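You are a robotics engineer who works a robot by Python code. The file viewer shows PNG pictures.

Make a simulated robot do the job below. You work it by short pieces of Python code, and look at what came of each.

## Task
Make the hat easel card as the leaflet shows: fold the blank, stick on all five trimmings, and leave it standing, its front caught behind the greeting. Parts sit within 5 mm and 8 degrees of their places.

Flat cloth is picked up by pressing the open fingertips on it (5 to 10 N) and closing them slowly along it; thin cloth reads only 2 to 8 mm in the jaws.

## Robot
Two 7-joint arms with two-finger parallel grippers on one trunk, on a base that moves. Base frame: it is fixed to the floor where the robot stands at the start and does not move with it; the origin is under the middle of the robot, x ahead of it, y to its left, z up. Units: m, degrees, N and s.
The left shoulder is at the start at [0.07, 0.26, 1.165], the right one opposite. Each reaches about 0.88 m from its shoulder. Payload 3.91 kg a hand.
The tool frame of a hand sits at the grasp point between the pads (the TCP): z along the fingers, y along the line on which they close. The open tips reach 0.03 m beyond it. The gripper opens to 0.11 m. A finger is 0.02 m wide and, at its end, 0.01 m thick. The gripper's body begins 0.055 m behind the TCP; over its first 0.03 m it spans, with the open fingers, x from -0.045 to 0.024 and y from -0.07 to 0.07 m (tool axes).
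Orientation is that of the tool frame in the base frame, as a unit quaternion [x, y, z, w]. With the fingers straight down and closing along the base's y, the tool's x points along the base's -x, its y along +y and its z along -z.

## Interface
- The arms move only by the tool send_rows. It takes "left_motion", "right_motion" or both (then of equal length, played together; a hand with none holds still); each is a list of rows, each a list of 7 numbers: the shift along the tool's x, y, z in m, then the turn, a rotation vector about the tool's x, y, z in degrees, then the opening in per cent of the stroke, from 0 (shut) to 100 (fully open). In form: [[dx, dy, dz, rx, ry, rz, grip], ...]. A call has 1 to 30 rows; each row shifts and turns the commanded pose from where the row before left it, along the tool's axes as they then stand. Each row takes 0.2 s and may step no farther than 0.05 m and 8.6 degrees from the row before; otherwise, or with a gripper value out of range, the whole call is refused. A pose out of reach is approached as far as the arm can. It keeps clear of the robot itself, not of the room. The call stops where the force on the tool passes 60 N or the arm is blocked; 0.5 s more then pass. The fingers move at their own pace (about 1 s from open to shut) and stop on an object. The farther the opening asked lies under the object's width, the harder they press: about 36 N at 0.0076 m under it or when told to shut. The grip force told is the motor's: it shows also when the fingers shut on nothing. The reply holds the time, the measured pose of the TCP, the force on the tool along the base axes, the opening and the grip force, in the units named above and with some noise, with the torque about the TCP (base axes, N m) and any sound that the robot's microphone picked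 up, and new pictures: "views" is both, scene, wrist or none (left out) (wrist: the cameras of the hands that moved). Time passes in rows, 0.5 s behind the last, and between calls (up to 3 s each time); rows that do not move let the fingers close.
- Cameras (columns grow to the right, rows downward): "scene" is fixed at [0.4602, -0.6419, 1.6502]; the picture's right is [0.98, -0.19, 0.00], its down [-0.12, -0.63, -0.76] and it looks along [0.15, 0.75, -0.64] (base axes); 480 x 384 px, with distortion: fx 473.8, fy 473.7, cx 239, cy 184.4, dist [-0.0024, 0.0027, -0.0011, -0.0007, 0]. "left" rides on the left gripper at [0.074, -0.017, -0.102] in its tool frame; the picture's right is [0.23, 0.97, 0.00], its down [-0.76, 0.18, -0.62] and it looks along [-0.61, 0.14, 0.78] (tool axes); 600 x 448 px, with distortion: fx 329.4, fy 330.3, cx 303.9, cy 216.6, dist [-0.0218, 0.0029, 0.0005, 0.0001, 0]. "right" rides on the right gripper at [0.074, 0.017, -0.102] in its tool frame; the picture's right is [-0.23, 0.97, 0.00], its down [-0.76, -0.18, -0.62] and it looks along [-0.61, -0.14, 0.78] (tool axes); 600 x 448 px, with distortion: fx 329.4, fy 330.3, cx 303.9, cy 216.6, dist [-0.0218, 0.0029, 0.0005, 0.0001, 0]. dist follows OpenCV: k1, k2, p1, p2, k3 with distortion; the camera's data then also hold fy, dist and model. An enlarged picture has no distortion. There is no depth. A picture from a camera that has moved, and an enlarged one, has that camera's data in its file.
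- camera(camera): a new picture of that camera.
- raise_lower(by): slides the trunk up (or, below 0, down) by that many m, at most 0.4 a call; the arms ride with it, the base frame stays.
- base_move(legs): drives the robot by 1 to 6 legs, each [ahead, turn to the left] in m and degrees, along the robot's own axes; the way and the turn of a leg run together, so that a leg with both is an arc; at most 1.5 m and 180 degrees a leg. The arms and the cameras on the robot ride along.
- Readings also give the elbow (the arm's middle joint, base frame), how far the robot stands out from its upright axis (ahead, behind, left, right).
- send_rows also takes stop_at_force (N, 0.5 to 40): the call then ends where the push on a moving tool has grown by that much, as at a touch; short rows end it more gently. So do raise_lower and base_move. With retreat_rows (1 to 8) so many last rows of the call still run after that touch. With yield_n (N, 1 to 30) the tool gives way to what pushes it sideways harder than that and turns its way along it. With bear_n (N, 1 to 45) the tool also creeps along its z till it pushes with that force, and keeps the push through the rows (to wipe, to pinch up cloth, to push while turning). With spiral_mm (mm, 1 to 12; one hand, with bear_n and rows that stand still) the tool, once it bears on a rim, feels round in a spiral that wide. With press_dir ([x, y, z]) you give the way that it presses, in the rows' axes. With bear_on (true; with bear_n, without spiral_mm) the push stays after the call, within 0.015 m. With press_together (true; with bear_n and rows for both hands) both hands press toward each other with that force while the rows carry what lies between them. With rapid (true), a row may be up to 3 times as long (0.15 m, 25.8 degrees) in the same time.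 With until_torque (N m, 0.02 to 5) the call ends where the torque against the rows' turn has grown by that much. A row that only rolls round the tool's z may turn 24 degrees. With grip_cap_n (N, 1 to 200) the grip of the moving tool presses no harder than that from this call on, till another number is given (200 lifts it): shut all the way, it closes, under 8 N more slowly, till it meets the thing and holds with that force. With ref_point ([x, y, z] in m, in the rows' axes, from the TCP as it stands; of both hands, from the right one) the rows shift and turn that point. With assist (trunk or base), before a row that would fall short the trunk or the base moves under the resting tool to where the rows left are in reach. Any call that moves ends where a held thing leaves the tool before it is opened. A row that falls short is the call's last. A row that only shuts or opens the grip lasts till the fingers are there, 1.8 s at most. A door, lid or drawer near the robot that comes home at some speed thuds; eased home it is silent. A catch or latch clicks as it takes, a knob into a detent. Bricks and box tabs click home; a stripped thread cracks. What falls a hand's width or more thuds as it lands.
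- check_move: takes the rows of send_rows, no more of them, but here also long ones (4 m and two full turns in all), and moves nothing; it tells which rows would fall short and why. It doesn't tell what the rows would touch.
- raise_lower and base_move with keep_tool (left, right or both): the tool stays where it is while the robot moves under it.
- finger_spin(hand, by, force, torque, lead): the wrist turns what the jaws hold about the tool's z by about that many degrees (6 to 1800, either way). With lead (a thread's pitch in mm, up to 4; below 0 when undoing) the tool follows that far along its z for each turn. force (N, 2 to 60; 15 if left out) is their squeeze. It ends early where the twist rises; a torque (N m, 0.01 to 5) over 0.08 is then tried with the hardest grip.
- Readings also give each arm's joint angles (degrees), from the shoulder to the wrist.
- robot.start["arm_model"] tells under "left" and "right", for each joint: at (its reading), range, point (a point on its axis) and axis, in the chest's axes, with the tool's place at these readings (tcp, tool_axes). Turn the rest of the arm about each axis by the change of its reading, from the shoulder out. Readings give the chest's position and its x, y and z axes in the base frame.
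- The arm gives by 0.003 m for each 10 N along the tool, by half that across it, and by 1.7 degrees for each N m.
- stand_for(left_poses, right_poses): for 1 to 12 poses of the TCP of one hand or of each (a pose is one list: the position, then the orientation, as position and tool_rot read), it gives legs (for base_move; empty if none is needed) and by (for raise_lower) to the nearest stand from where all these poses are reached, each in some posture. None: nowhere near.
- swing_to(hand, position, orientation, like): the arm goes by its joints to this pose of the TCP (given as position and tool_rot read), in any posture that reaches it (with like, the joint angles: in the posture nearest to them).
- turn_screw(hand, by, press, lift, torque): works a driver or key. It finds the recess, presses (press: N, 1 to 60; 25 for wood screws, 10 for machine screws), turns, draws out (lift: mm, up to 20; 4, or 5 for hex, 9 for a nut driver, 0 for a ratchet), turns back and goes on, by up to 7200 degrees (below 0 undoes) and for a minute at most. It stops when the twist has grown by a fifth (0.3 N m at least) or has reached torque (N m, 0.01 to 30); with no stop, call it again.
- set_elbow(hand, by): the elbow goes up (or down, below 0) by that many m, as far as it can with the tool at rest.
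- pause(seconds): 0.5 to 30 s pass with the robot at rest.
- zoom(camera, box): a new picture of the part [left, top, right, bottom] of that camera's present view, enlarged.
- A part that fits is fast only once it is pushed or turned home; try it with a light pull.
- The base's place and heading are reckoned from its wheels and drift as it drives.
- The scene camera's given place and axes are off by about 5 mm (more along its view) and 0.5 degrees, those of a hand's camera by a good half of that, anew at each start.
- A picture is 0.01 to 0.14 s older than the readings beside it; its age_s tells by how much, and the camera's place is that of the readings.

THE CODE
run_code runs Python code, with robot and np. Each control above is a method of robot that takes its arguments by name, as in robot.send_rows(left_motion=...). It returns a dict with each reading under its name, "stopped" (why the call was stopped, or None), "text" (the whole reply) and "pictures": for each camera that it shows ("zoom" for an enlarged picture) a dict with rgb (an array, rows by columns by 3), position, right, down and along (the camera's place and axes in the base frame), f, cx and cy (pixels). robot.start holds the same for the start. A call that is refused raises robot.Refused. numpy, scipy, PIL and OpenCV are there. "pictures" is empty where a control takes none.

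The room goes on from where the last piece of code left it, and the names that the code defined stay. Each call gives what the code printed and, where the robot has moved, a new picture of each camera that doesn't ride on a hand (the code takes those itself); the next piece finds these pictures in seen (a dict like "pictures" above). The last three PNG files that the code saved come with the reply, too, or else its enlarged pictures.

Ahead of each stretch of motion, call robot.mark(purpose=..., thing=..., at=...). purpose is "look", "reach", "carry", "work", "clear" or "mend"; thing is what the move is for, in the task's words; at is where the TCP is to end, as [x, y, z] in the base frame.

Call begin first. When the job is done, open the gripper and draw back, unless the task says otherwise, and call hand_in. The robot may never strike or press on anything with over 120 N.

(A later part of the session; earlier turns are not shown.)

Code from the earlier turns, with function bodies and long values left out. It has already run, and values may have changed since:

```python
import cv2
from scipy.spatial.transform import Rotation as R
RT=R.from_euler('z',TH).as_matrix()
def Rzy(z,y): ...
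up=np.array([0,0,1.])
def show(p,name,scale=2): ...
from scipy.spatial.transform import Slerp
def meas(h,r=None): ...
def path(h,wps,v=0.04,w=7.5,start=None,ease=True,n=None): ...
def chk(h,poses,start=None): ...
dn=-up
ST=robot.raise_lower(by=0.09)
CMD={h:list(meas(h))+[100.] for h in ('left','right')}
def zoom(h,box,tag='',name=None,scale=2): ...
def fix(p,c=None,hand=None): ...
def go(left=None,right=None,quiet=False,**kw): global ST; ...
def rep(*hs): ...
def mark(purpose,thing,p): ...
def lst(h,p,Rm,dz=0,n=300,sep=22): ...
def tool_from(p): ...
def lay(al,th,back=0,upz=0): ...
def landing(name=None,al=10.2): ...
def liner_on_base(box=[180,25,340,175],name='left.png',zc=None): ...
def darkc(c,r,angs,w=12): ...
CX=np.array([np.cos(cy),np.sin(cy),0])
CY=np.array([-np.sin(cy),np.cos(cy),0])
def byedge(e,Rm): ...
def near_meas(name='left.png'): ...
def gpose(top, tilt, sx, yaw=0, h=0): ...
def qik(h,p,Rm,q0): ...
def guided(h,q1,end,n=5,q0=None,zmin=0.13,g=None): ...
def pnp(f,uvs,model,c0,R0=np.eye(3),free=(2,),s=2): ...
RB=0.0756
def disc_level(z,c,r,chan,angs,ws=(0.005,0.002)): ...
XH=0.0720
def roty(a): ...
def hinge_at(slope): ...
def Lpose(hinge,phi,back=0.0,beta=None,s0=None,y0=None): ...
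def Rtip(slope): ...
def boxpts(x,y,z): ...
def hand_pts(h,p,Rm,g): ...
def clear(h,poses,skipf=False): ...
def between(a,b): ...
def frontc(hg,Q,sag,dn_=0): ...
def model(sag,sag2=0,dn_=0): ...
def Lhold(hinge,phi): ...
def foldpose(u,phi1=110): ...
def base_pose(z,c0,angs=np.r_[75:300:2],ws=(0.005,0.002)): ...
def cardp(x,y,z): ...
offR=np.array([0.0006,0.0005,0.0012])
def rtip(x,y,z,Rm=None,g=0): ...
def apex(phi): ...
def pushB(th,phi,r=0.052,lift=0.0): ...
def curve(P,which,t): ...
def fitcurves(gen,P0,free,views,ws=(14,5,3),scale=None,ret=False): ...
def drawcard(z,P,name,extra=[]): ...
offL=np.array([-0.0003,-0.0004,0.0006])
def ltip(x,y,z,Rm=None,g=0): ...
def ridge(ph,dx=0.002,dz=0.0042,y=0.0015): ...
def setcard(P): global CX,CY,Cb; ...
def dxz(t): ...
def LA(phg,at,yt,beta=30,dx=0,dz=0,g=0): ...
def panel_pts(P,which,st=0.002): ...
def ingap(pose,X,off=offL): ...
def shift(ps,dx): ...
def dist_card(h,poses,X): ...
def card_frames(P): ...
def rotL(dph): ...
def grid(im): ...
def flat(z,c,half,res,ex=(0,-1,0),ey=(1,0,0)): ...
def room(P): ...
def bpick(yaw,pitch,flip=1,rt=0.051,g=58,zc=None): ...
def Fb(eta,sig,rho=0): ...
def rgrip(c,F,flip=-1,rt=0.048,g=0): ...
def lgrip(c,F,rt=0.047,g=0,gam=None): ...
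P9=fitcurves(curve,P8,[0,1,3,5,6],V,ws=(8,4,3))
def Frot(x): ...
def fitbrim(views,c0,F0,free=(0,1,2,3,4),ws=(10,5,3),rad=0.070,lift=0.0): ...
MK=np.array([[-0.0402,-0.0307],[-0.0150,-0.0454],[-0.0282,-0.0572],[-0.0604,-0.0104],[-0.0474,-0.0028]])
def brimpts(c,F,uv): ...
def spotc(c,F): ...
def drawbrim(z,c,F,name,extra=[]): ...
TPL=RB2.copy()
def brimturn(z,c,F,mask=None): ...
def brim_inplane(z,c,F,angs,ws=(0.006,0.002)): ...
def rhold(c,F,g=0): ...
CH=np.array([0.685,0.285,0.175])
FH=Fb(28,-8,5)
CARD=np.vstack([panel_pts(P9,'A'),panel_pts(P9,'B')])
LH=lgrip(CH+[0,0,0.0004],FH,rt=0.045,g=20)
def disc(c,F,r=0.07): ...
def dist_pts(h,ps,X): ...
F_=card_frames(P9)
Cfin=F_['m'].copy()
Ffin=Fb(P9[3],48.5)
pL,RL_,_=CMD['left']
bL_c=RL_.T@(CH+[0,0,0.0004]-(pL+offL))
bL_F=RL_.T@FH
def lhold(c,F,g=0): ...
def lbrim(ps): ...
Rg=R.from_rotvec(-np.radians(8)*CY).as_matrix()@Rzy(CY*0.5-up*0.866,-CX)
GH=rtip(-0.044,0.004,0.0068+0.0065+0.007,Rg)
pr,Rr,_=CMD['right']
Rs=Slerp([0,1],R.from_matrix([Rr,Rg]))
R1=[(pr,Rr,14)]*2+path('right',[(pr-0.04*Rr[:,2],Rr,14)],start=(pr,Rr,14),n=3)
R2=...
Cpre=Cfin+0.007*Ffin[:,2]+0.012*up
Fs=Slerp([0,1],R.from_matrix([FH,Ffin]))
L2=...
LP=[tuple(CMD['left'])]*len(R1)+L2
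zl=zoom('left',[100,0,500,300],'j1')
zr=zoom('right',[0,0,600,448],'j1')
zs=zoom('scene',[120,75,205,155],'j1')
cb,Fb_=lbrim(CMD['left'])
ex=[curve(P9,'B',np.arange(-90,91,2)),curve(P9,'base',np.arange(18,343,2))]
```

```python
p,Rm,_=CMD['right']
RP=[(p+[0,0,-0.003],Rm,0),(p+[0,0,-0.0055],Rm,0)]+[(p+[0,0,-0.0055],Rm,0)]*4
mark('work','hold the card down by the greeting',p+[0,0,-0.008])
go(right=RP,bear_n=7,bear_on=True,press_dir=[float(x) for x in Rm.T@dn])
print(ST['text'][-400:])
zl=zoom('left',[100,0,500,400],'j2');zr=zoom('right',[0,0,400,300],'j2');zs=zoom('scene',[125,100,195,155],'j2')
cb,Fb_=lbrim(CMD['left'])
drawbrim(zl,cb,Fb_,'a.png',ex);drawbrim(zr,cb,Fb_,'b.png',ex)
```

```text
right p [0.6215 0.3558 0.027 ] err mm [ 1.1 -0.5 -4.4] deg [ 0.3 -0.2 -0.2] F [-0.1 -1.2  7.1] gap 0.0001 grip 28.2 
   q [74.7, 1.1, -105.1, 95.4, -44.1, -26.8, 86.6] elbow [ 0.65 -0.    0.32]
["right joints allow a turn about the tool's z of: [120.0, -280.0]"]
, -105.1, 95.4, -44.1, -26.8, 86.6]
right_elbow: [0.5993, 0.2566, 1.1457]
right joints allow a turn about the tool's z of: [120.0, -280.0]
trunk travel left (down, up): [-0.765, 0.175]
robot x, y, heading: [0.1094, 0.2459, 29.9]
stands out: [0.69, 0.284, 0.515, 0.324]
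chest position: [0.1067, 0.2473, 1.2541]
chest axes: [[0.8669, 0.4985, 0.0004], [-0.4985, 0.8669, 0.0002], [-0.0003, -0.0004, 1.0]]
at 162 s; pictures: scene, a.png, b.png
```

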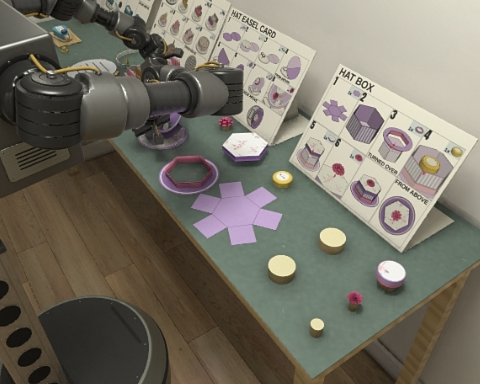

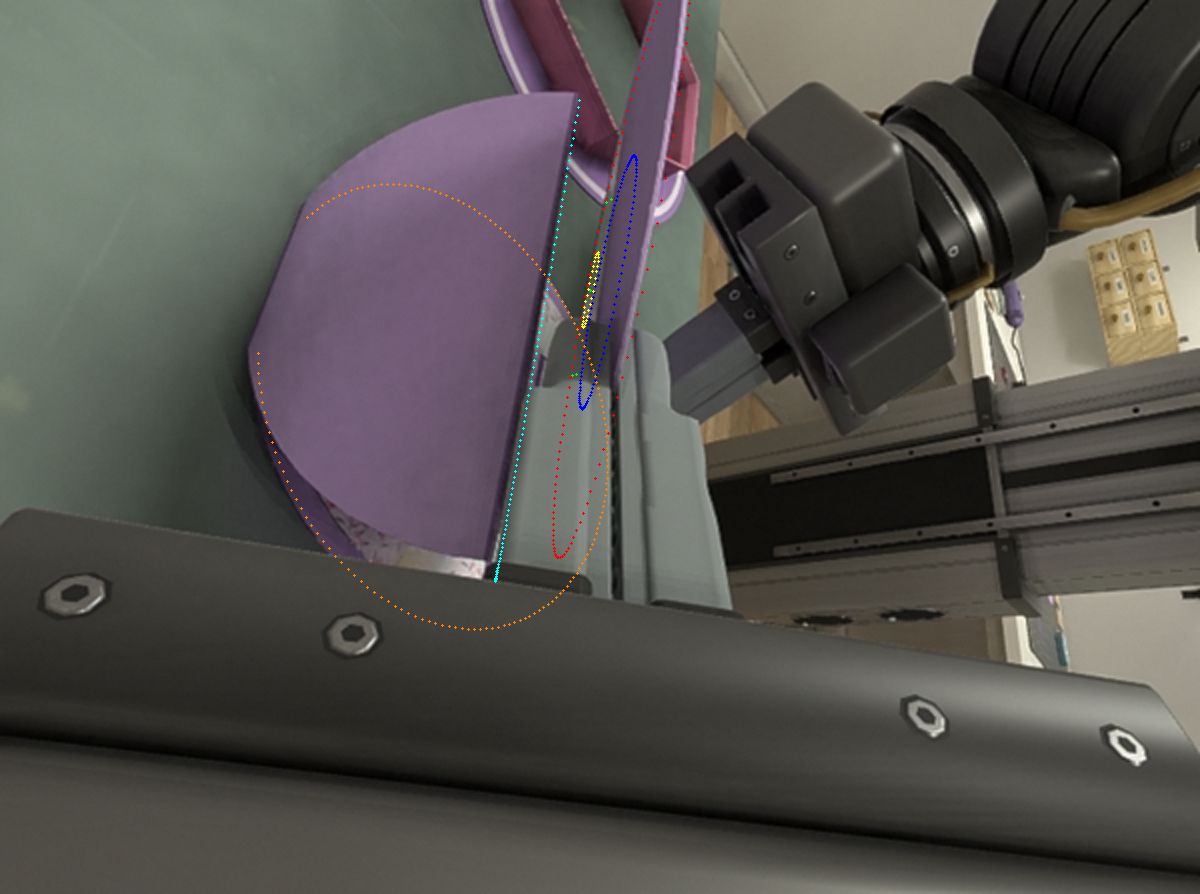

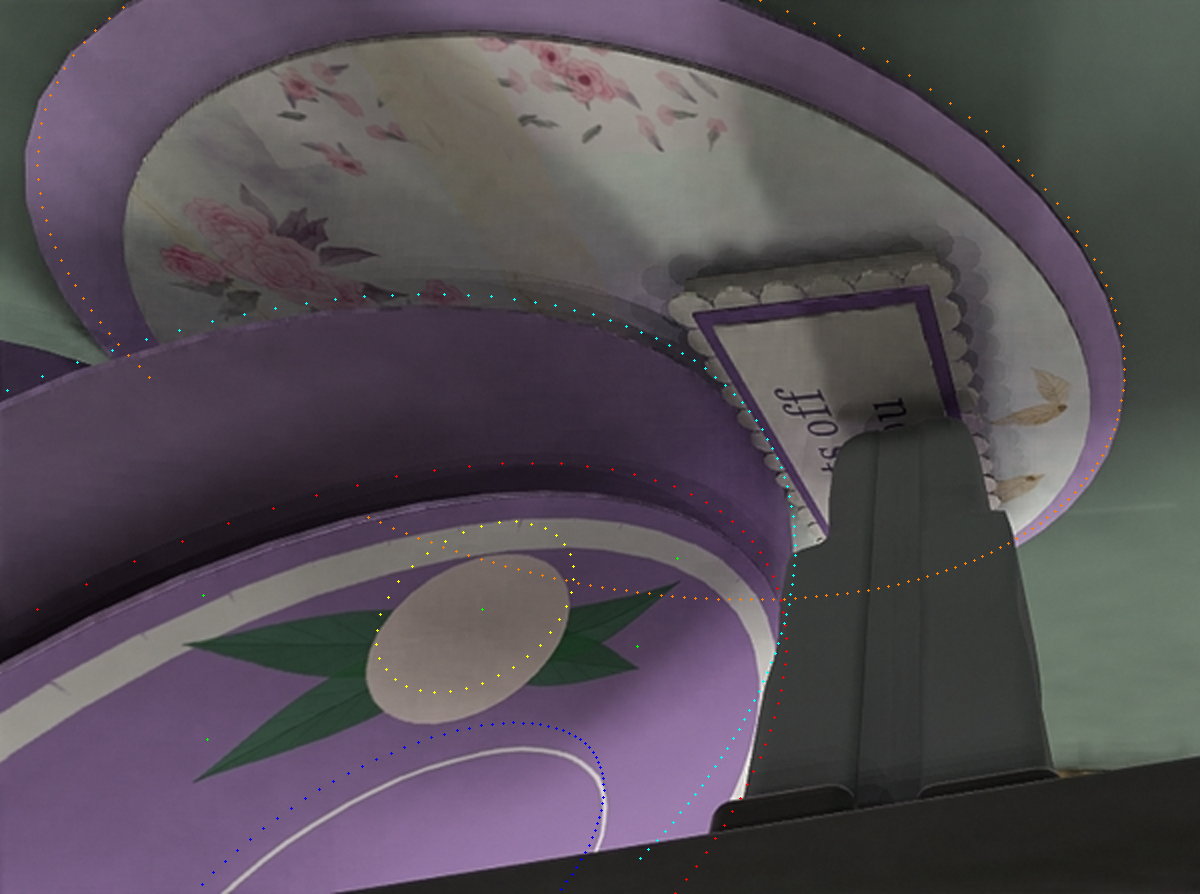

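```python
CMD['right'][0]=meas('right')[0]-offR
# radii of the print from the template
Tg=TPL.astype(float).mean(2);ang=np.radians(np.arange(60,300,2));rr=np.arange(120,360,0.25)
prof=cv2.remap(Tg.astype('float32'),(401.5+rr[None]*np.cos(ang)[:,None]*-1).astype('float32'),(390+rr[None]*np.sin(ang)[:,None]).astype('float32'),cv2.INTER_LINEAR)
prof=np.median(prof,0);d=np.gradient(prof);print('edges',[round(rr[i]*0.2,2) for i in range(2,len(d)-2) if abs(d[i])>1.5 and abs(d[i])==np.abs(d[max(0,i-8):i+9]).max()])
def genb(F0):
    def gen(P,which,t):
        F=Frot(P[3:6])@F0;t=np.radians(np.asarray(t,float))[:,None];e=np.cos(t)*F[:,0]+np.sin(t)*F[:,1]
        return P[:3]+F[:,:2]@MK[0]+0.01205*e if which=='spot' else P[:3]+which*e
    return gen
f=fix(zr)
c2,F2,rv,e=pnp(f,[(194,781),(187,644),(681,581),(640,668)],np.c_[MK[1:],np.zeros(4)],cb,Fb_,free=())
print('pnp',c2-cb,rv,e)
Pb=fitcurves(genb(F2),np.r_[c2,0,0,0],range(6),[(zr,[(0.063,np.r_[175:222:2,245:280:2]),(0.067,np.r_[180:280:2]),(0.0319,np.r_[175:265:3]),('spot',np.r_[-130:-70:6,-20:115:6,160:200:6])])],ws=(4,3,2))
c3,F3=Pb[:3],Frot(Pb[3:])@F2;print('brim - nominal',(c3-cb)*1000)
Pc=fitcurves(curve,np.r_[P9,0],[0,1,2,3,5,6],[(zr,[('B',np.arange(-72,-12,1.5)),('base',np.r_[140:225:2,275:325:2])])],ws=(10,5,3,2))
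Pd=fitcurves(curve,np.r_[P9,0],[0,1,2,3,5],[(zl,[('A',np.r_[-88:-20:2,20:80:2]),('ridge',np.arange(-85,10,3))])],ws=(8,4,2))
Pe=fitcurves(curve,np.r_[P9,0],[0,1,2,3,5,6],[(zr,[('B',np.arange(-72,-12,1.5)),('base',np.r_[140:225:2,275:325:2])]),(zl,[('A',np.r_[-88:-20:2,20:80:2]),('ridge',np.arange(-85,10,3))]),(zs,[('B',np.arange(-88,-50,3)),('base',np.r_[130:320:3])])],ws=(10,5,3,2))
for P in (Pc,Pd,Pe):
    F_=card_frames(P);G=np.stack([-F_['b'],F_['ey'],F_['nb']],1)
    print('apex',F_['m'].round(4),'slope %.1f'%(P[5]+P[6]-180),'tip',(F_['m']+RB*F_['b']-F_['c']).round(4),'brim rel (s,Y,n) mm',(G.T@(c3-F_['m'])*1000).round(1),'rot',np.degrees(R.from_matrix(G.T@F3).as_rotvec()).round(1),'| nominal',(G.T@(cb-F_['m'])*1000).round(1))
drawbrim(zr,c3,F3,'b.png',[curve(Pc,'B',np.arange(-90,91,2)),curve(Pc,'base',np.arange(18,343,2))]);drawcard(zl,Pd,'a.png')
```

```text
edges [np.float64(31.15), np.float64(31.8), np.float64(62.85), np.float64(66.9), np.float64(70.0)]
pnp [-0.0018 -0.0017  0.0048] [] 3.19
fit [ 0.6937  0.3682  0.072  -0.8222 -0.2485  0.9793] n 136 median px 0.23, inliers 0.90
brim - nominal [-1.3638 -0.039   4.2176]
fit [  0.6688   0.3675  -0.0061  11.2153   0.     128.7848  92.4956   0.    ] n 105 median px 0.19, inliers 0.92
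fit [  0.6723   0.3688  -0.0058  -0.3462   0.     125.1879 103.2145   0.    ] n 96 median px 0.20, inliers 0.97
fit [  0.6689   0.3677  -0.0063   3.8955   0.     124.7908 102.7241   0.    ] n 247 median px 0.37, inliers 0.69
apex [0.6952 0.3727 0.05  ] slope 41.3 tip [-0.0293 -0.0058  0.0062] brim rel (s,Y,n) mm [12.8 -4.1 18. ] rot [-7.6 -7.4 -6.4] | nominal [11.  -4.3 14. ]
apex [0.7028 0.3686 0.0531] slope 48.4 tip [-0.0197  0.0001  0.0023] brim rel (s,Y,n) mm [ 8.1 -0.4 19.4] rot [ 0.7 -0.3  1.7] | nominal [ 5.8 -0.4 15.6]
apex [0.6998 0.3698 0.0529] slope 47.5 tip [-0.0201 -0.0014  0.0034] brim rel (s,Y,n) mm [10.  -1.1 17.5] rot [-2.5 -1.2 -1.1] | nominal [ 7.8 -1.2 13.6]
at 162 s; pictures: b.png, a.png
```

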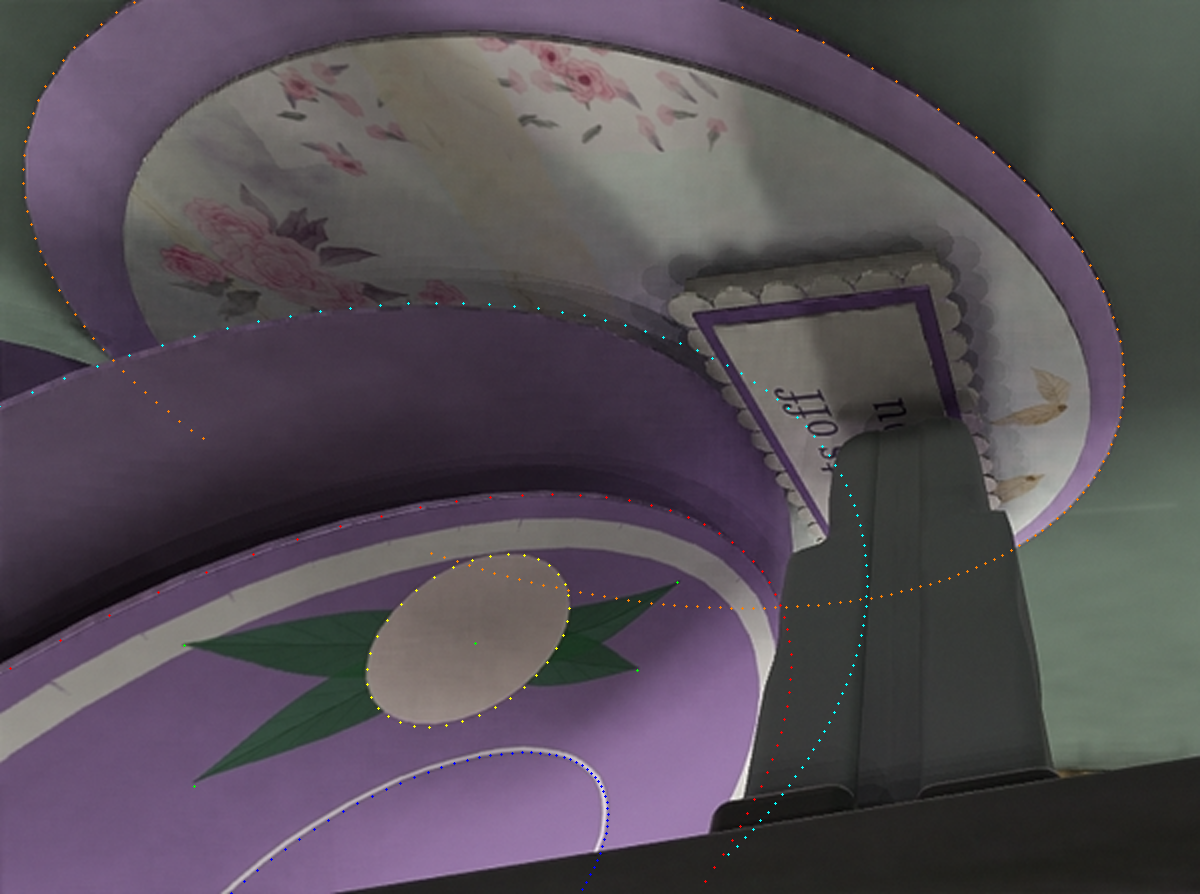

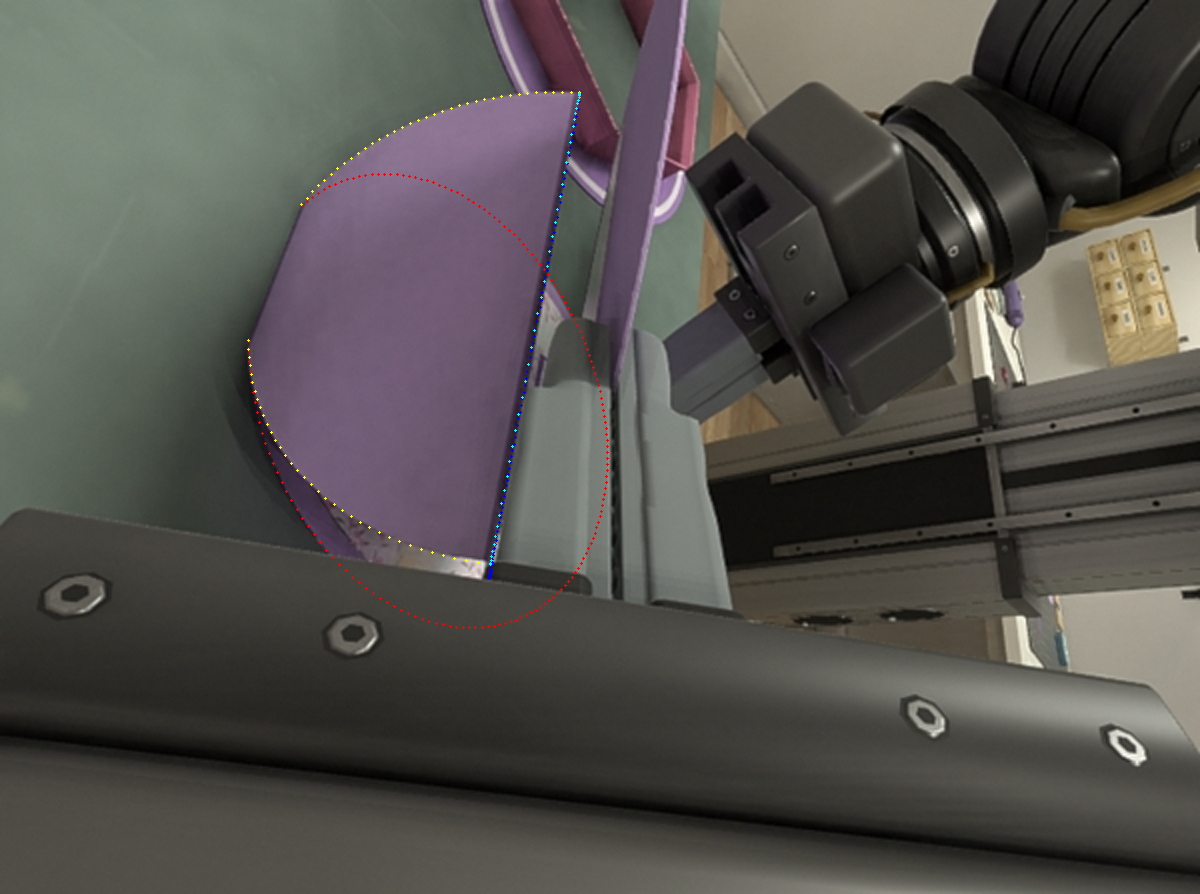

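```python
Gm=Fb(0.0,49);um,vm,nm=Gm.T
Mc=np.array([0.6690,0.3681,-0.0085])+np.array([XH+XH*np.cos(np.radians(125.2)),0,XH*np.sin(np.radians(125.2))])
print(Mc,Gm.T@(cb-Mc))
Fpl=Fb(0.0,50.0,0.6)@R.from_euler('z',-0.8,degrees=True).as_matrix()   # right side leads a little
Cn=Mc+0.0035*um+0.0035*nm
LP=path('left',[lhold(Cn,Fpl)],n=5)
mark('carry','brim',lhold(Mc,Fpl)[0])
go(left=LP,stop_at_force=3)
zl=zoom('left',[180,0,420,300],'j3');zr=zoom('right',[0,0,400,300],'j3');zs=zoom('scene',[125,100,195,155],'j3')
cb,Fb_=lbrim(CMD['left'])
Pr=np.r_[0.669,0.3681,-0.0085,0,0,125.2,103.2,0]
Pc=fitcurves(curve,Pr,[0,1,2],[(zr,[('B',np.arange(-72,-20,1.5)),('base',np.r_[140:225:2,275:325:2])])],ws=(10,5,3,2))
drawbrim(zr,cb+(Pc[:3]-Pr[:3]),Fb_,'b.png',[curve(Pc,'B',np.arange(-90,91,2)),curve(Pc,'base',np.arange(18,343,2))]);drawbrim(zl,cb,Fb_,'a.png',[curve(Pr,'B',np.arange(-90,91,2))]);drawbrim(zs,cb,Fb_,'c.png',[curve(Pr,'B',np.arange(-90,91,2))])
```

```text
[0.6995 0.3681 0.0503] [0.0103 0.0002 0.0148]
left p [0.722  0.4335 0.0826] err mm [-0.2 -0.7 -0.2] deg [-0.2  0.3 -0.1] F [ 0.9 -0.2  0.1] gap 0.0003 grip 35.8 
   q [80.2, 30.1, -123.9, 60.3, -11.4, 74.8, -92.7] elbow [0.55 0.66 0.35]
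["left joints allow a turn about the tool's z of: [160.0, -270.0]"]
fit [  0.6689   0.3677  -0.0062   0.       0.     125.2    103.2      0.    ] n 97 median px 0.20, inliers 0.79
at 163 s; pictures: scene, b.png, a.png, c.png
```

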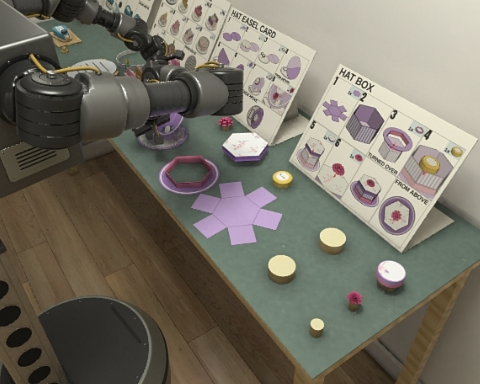

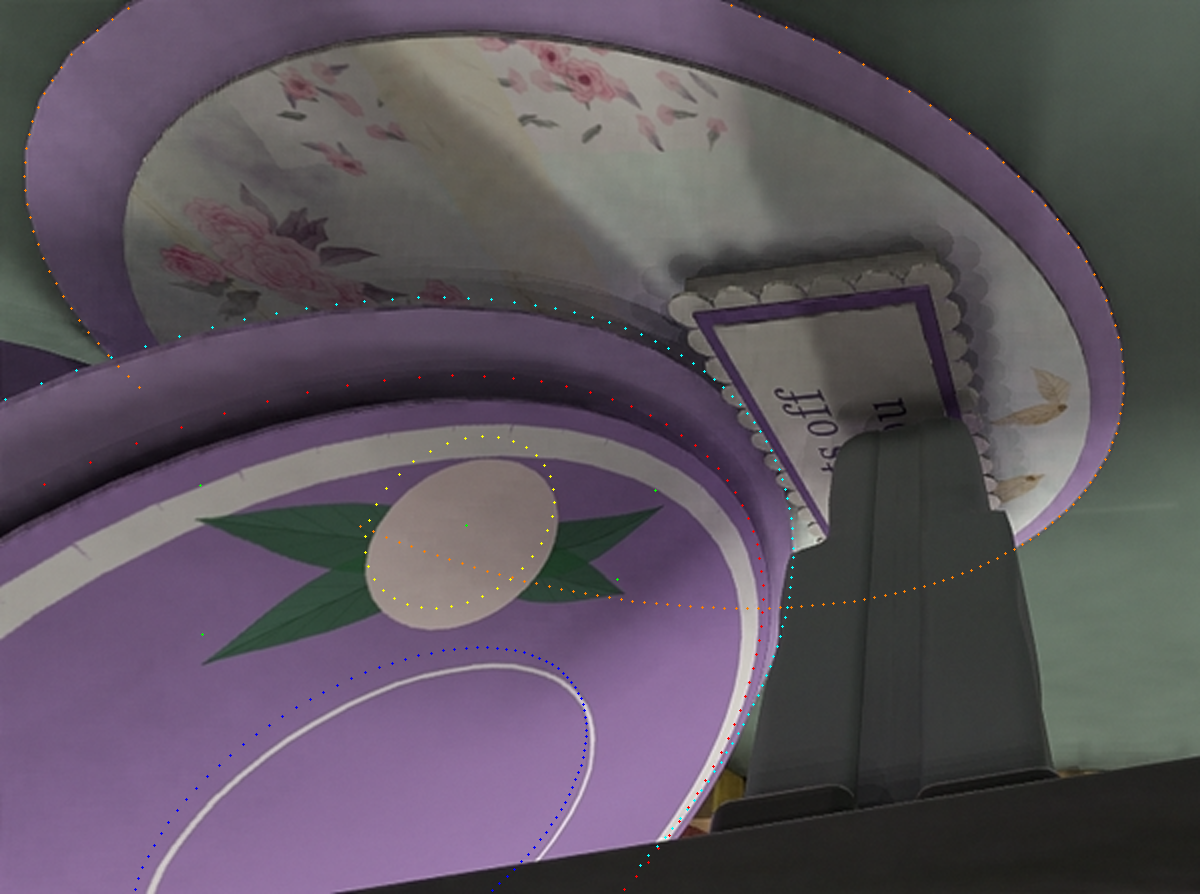

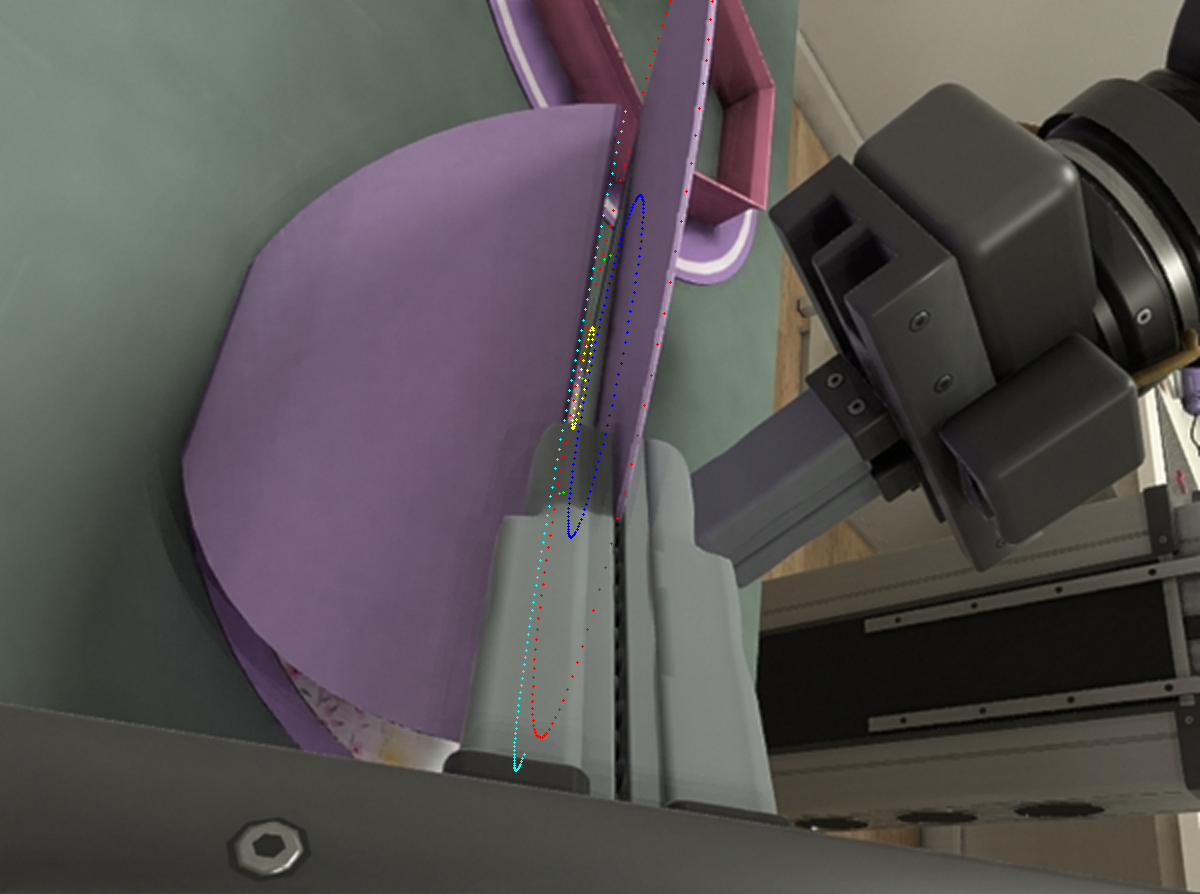

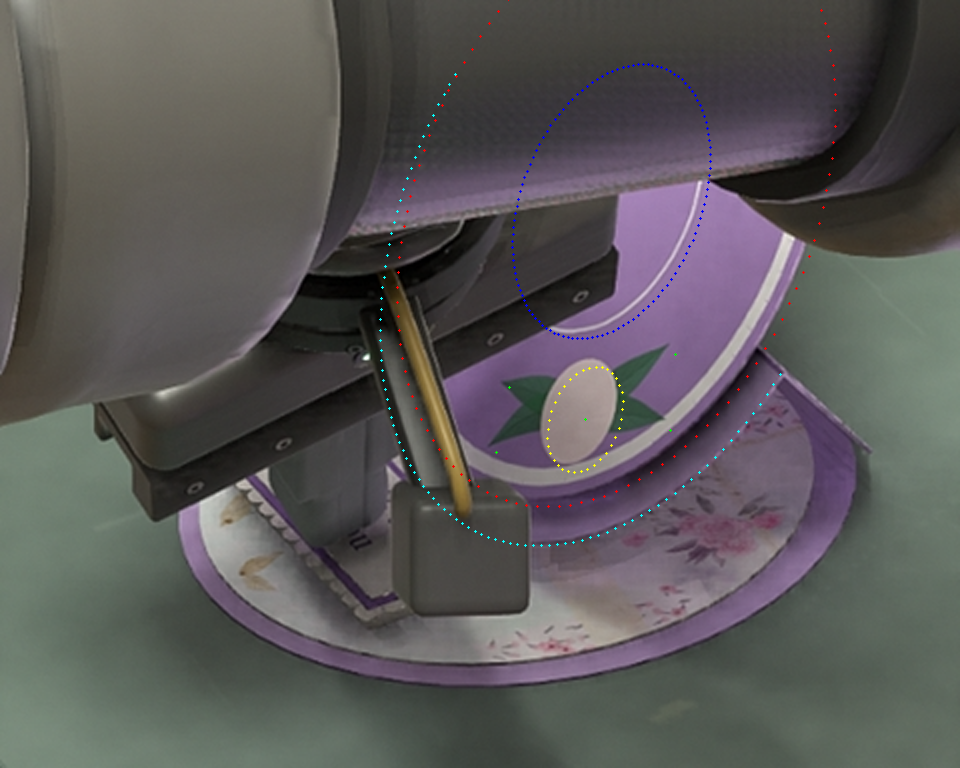

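```python
def shifted(z,d):
    q=dict(z);q['position']=np.array(z['position'])-RT@np.array(d);return q
Ps=fitcurves(curve,Pr,[0,1],[(zs,[('base',np.r_[190:320:2])])],ws=(6,3,2))
zr_=shifted(zr,Pc[:3]-Ps[:3])
def genB(P,which,t):
    F=Fb(P[3],P[4]);t=np.radians(np.asarray(t,float))[:,None];return P[:3]+RB*(-np.cos(t)*F[:,0]+np.sin(t)*F[:,1])
PB=fitcurves(genB,np.r_[Mc+0.0012*nm,0,48.6],[0,1,2],[(zr_,[(0,np.r_[-72:-20:1.5,5:25:2])]),(zs,[(0,np.arange(-88,-42,2))])],ws=(7,3,2))
Pb=fitcurves(genb(Fb_),np.r_[cb+0.0025*nm+0.0005*um,0,0,0],range(6),[(zr_,[(0.06285,np.r_[150:222:2,245:280:2]),(0.0669,np.r_[150:280:2]),(0.0315,np.r_[150:265:3]),('spot',np.r_[-130:-70:6,-20:115:6,160:200:6])]),(zs,[(0.06285,np.r_[210:222:2,250:290:2]),(0.0669,np.r_[210:290:2]),('spot',np.r_[-130:-70:6,-20:115:6,160:200:6])])],ws=(5,3,2))
c3,F3=Pb[:3],Frot(Pb[3:])@Fb_
print('brim-nominal',(Gm.T@(c3-cb)*1000).round(1),'B face - Mc',(Gm.T@(PB[:3]-Mc)*1000).round(1),'brim top rel B face',(Gm.T@(c3-PB[:3])*1000).round(1),'rot',np.degrees(R.from_matrix(Gm.T@F3).as_rotvec()).round(1))
drawbrim(zr_,c3,F3,'b.png',[genB(PB,0,np.arange(-90,91,2))]);drawbrim(zs,c3,F3,'c.png',[genB(PB,0,np.arange(-90,91,2))])
```

```text
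fit [  0.6685   0.3672  -0.0085   0.       0.     125.2    103.2      0.    ] n 65 median px 0.01, inliers 1.00
fit [ 0.6973  0.3642  0.0545  0.     48.6   ] n 65 median px 0.38, inliers 0.82
fit [ 0.6976  0.3682  0.0572 -1.4201  0.6495  0.566 ] n 283 median px 0.22, inliers 0.96
brim-nominal [0.4 0.1 2.4] B face - Mc [ 1.7 -3.9  4.4] brim top rel B face [2.3 4.  1.5] rot [ 0.1 -0.3  0.6]
at 163 s; pictures: b.png, c.png
```

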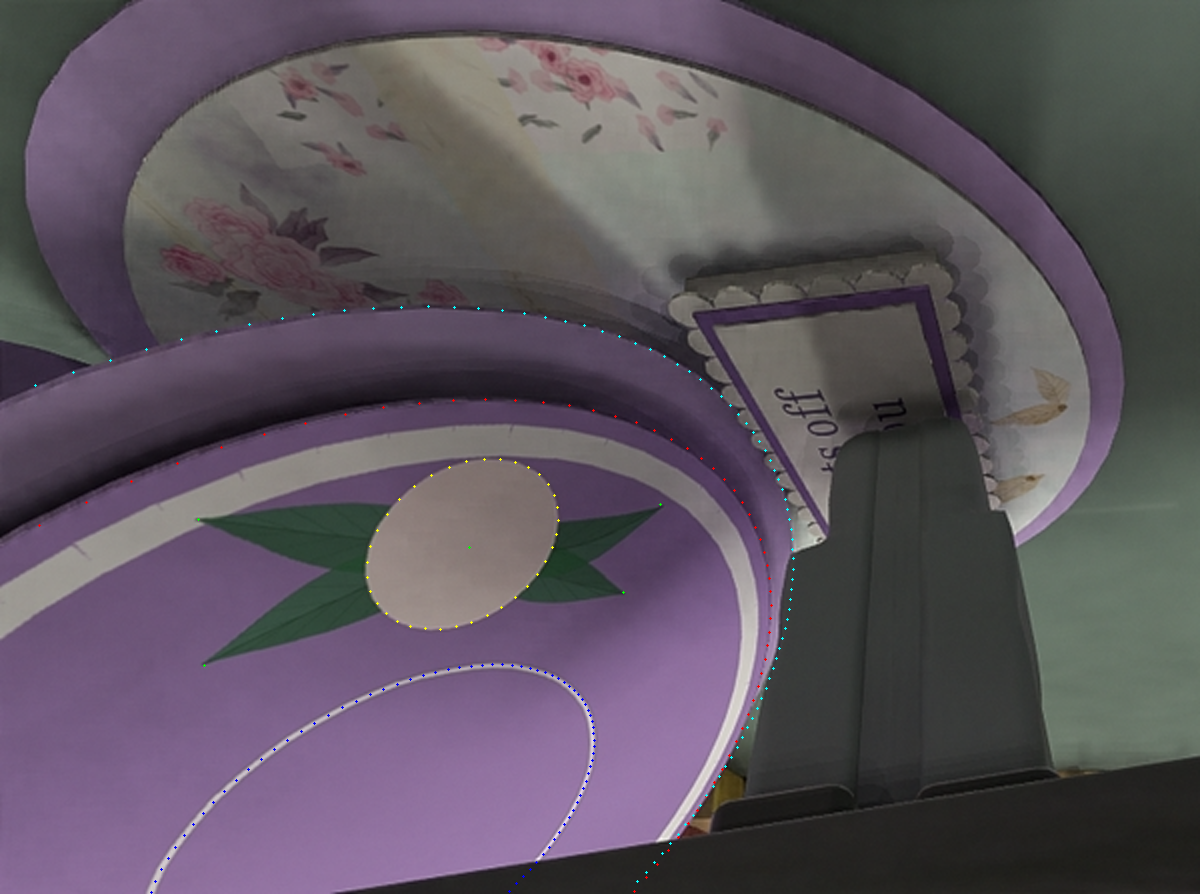

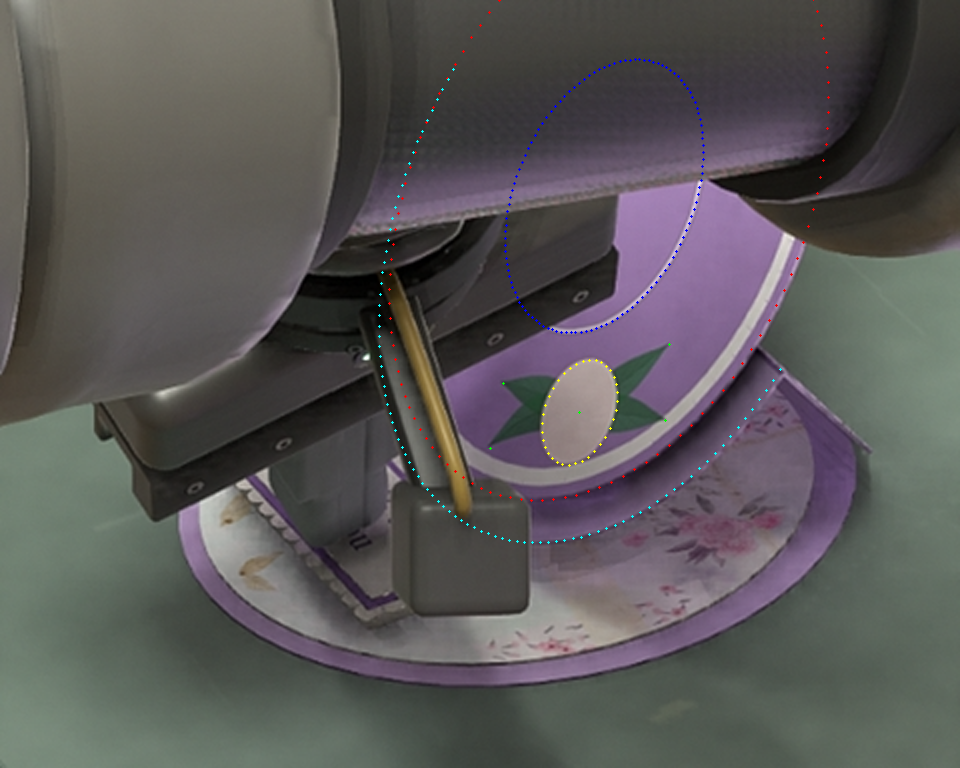

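```python
Fpl=Fb(0.0,50.4,0.8)@R.from_euler('z',-1.2,degrees=True).as_matrix()
dP=-nm*np.cos(np.radians(15))-um*np.sin(np.radians(15))
C0=Cn-0.001*um-0.0005*vm
LP=[lhold(C0+k*0.001*dP,Fpl) for k in (1.2,2.4,3.4,4.2,5,5.6,6.2,6.2,6.2,6.2)]
mark('work','press the brim on',LP[-1][0])
go(left=LP,stop_at_force=7)
def wrench(h):
    Fo=RT.T@np.array(ST[h+'_force']);To=RT.T@np.array(ST[h+'_torque']);return Fo,To
Fo,To=wrench('left');print('F s,Y,n',(Gm.T@Fo).round(1),'T',(Gm.T@To).round(2));rep('right')
zl=zoom('left',[180,0,420,300],'j4');zr=zoom('right',[0,0,400,300],'j4');show(zl,'a.png');show(zr,'b.png')
```

```text
left p [0.7235 0.4335 0.0789] err mm [-1.4 -0.   1.3] deg [-0.4  0.4 -0.4] F [-3.2  0.6  4.7] gap 0.0003 grip 35.0 
   q [79.9, 29.4, -124.3, 59.3, -11.1, 75.0, -93.1] elbow [0.55 0.65 0.35]
["left joints allow a turn about the tool's z of: [160.0, -270.0]"]
F s,Y,n [1.4 0.6 5.5] T [-0.15  0.14 -0.01]
right p [0.6214 0.3559 0.027 ] err mm [0.5 0.5 1.2] deg [ 0.3 -0.2 -0.2] F [ 0.9 -0.8  6.3] gap 0.0001 grip 28.2 
   q [74.7, 1.1, -105.2, 95.3, -44.0, -26.9, 86.5] elbow [ 0.65 -0.    0.32]
["left joints allow a turn about the tool's z of: [160.0, -270.0]"]
at 165 s; pictures: scene, a.png, b.png
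```

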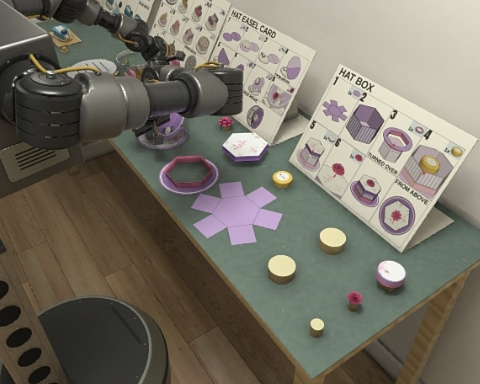

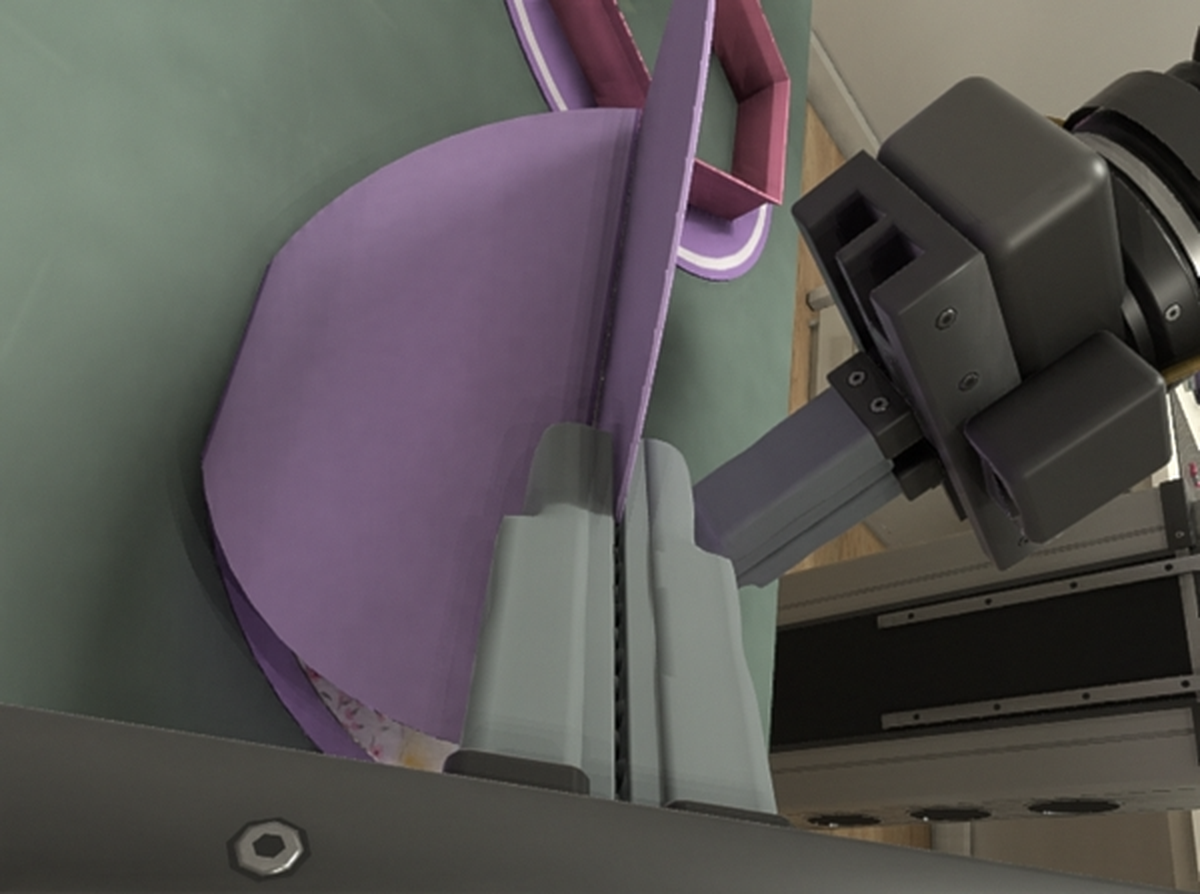

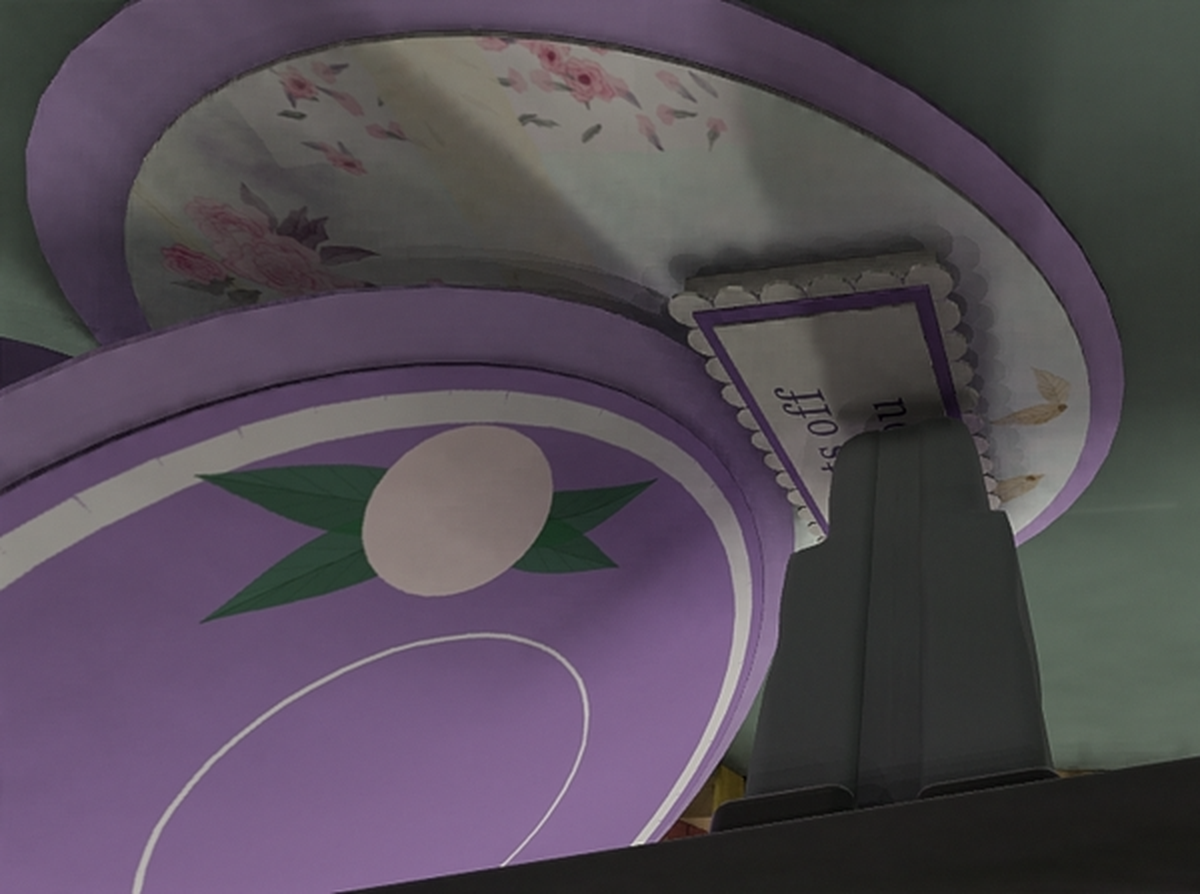

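```python
c_,F_b=lbrim(CMD['left']);piv=Mc+0.04*vm
def rock(k):
    Rr=R.from_rotvec(np.radians(0.55*k)*um-np.radians(0.4*k)*vm).as_matrix();return lhold(piv+Rr@(c_-piv)+0.0003*k*dP,Rr@F_b)
LP=[rock(0.5)]+[rock(1)]*6
go(left=LP,stop_at_force=6)
Fo,To=wrench('left');Fl,Tl=Gm.T@Fo,Gm.T@To;print('F s,Y,n',Fl.round(1),'T',Tl.round(2),'CoP s,Y',0.0365-Tl[1]/Fl[2],0.066+Tl[0]/Fl[2]);rep('right')
zl=zoom('left',[180,0,420,300],'j5');zr=zoom('right',[0,0,400,300],'j5');show(zl,'a.png');show(zr,'b.png')
```

```text
left p [0.7235 0.4334 0.079 ] err mm [-1.1 -0.1  1.4] deg [-0.6  0.5 -0.5] F [-2.4  0.4  5.3] gap 0.0003 grip 35.7 
   q [80.1, 29.5, -124.3, 59.6, -11.1, 74.5, -93.1] elbow [0.55 0.65 0.35]
["left joints allow a turn about the tool's z of: [160.0, -270.0]"]
F s,Y,n [2.5 0.4 5.3] T [-0.32  0.26  0.11] CoP s,Y -0.012263374658800376 0.004982764474285702
right p [0.6216 0.3559 0.027 ] err mm [0.6 0.6 1.2] deg [ 0.3 -0.2 -0.2] F [ 0.8 -1.   7.1] gap 0.0001 grip 28.0 
   q [74.7, 1.1, -105.2, 95.3, -44.0, -26.9, 86.5] elbow [ 0.65 -0.    0.32]
["left joints allow a turn about the tool's z of: [160.0, -270.0]"]
at 167 s; pictures: scene, a.png, b.png
```

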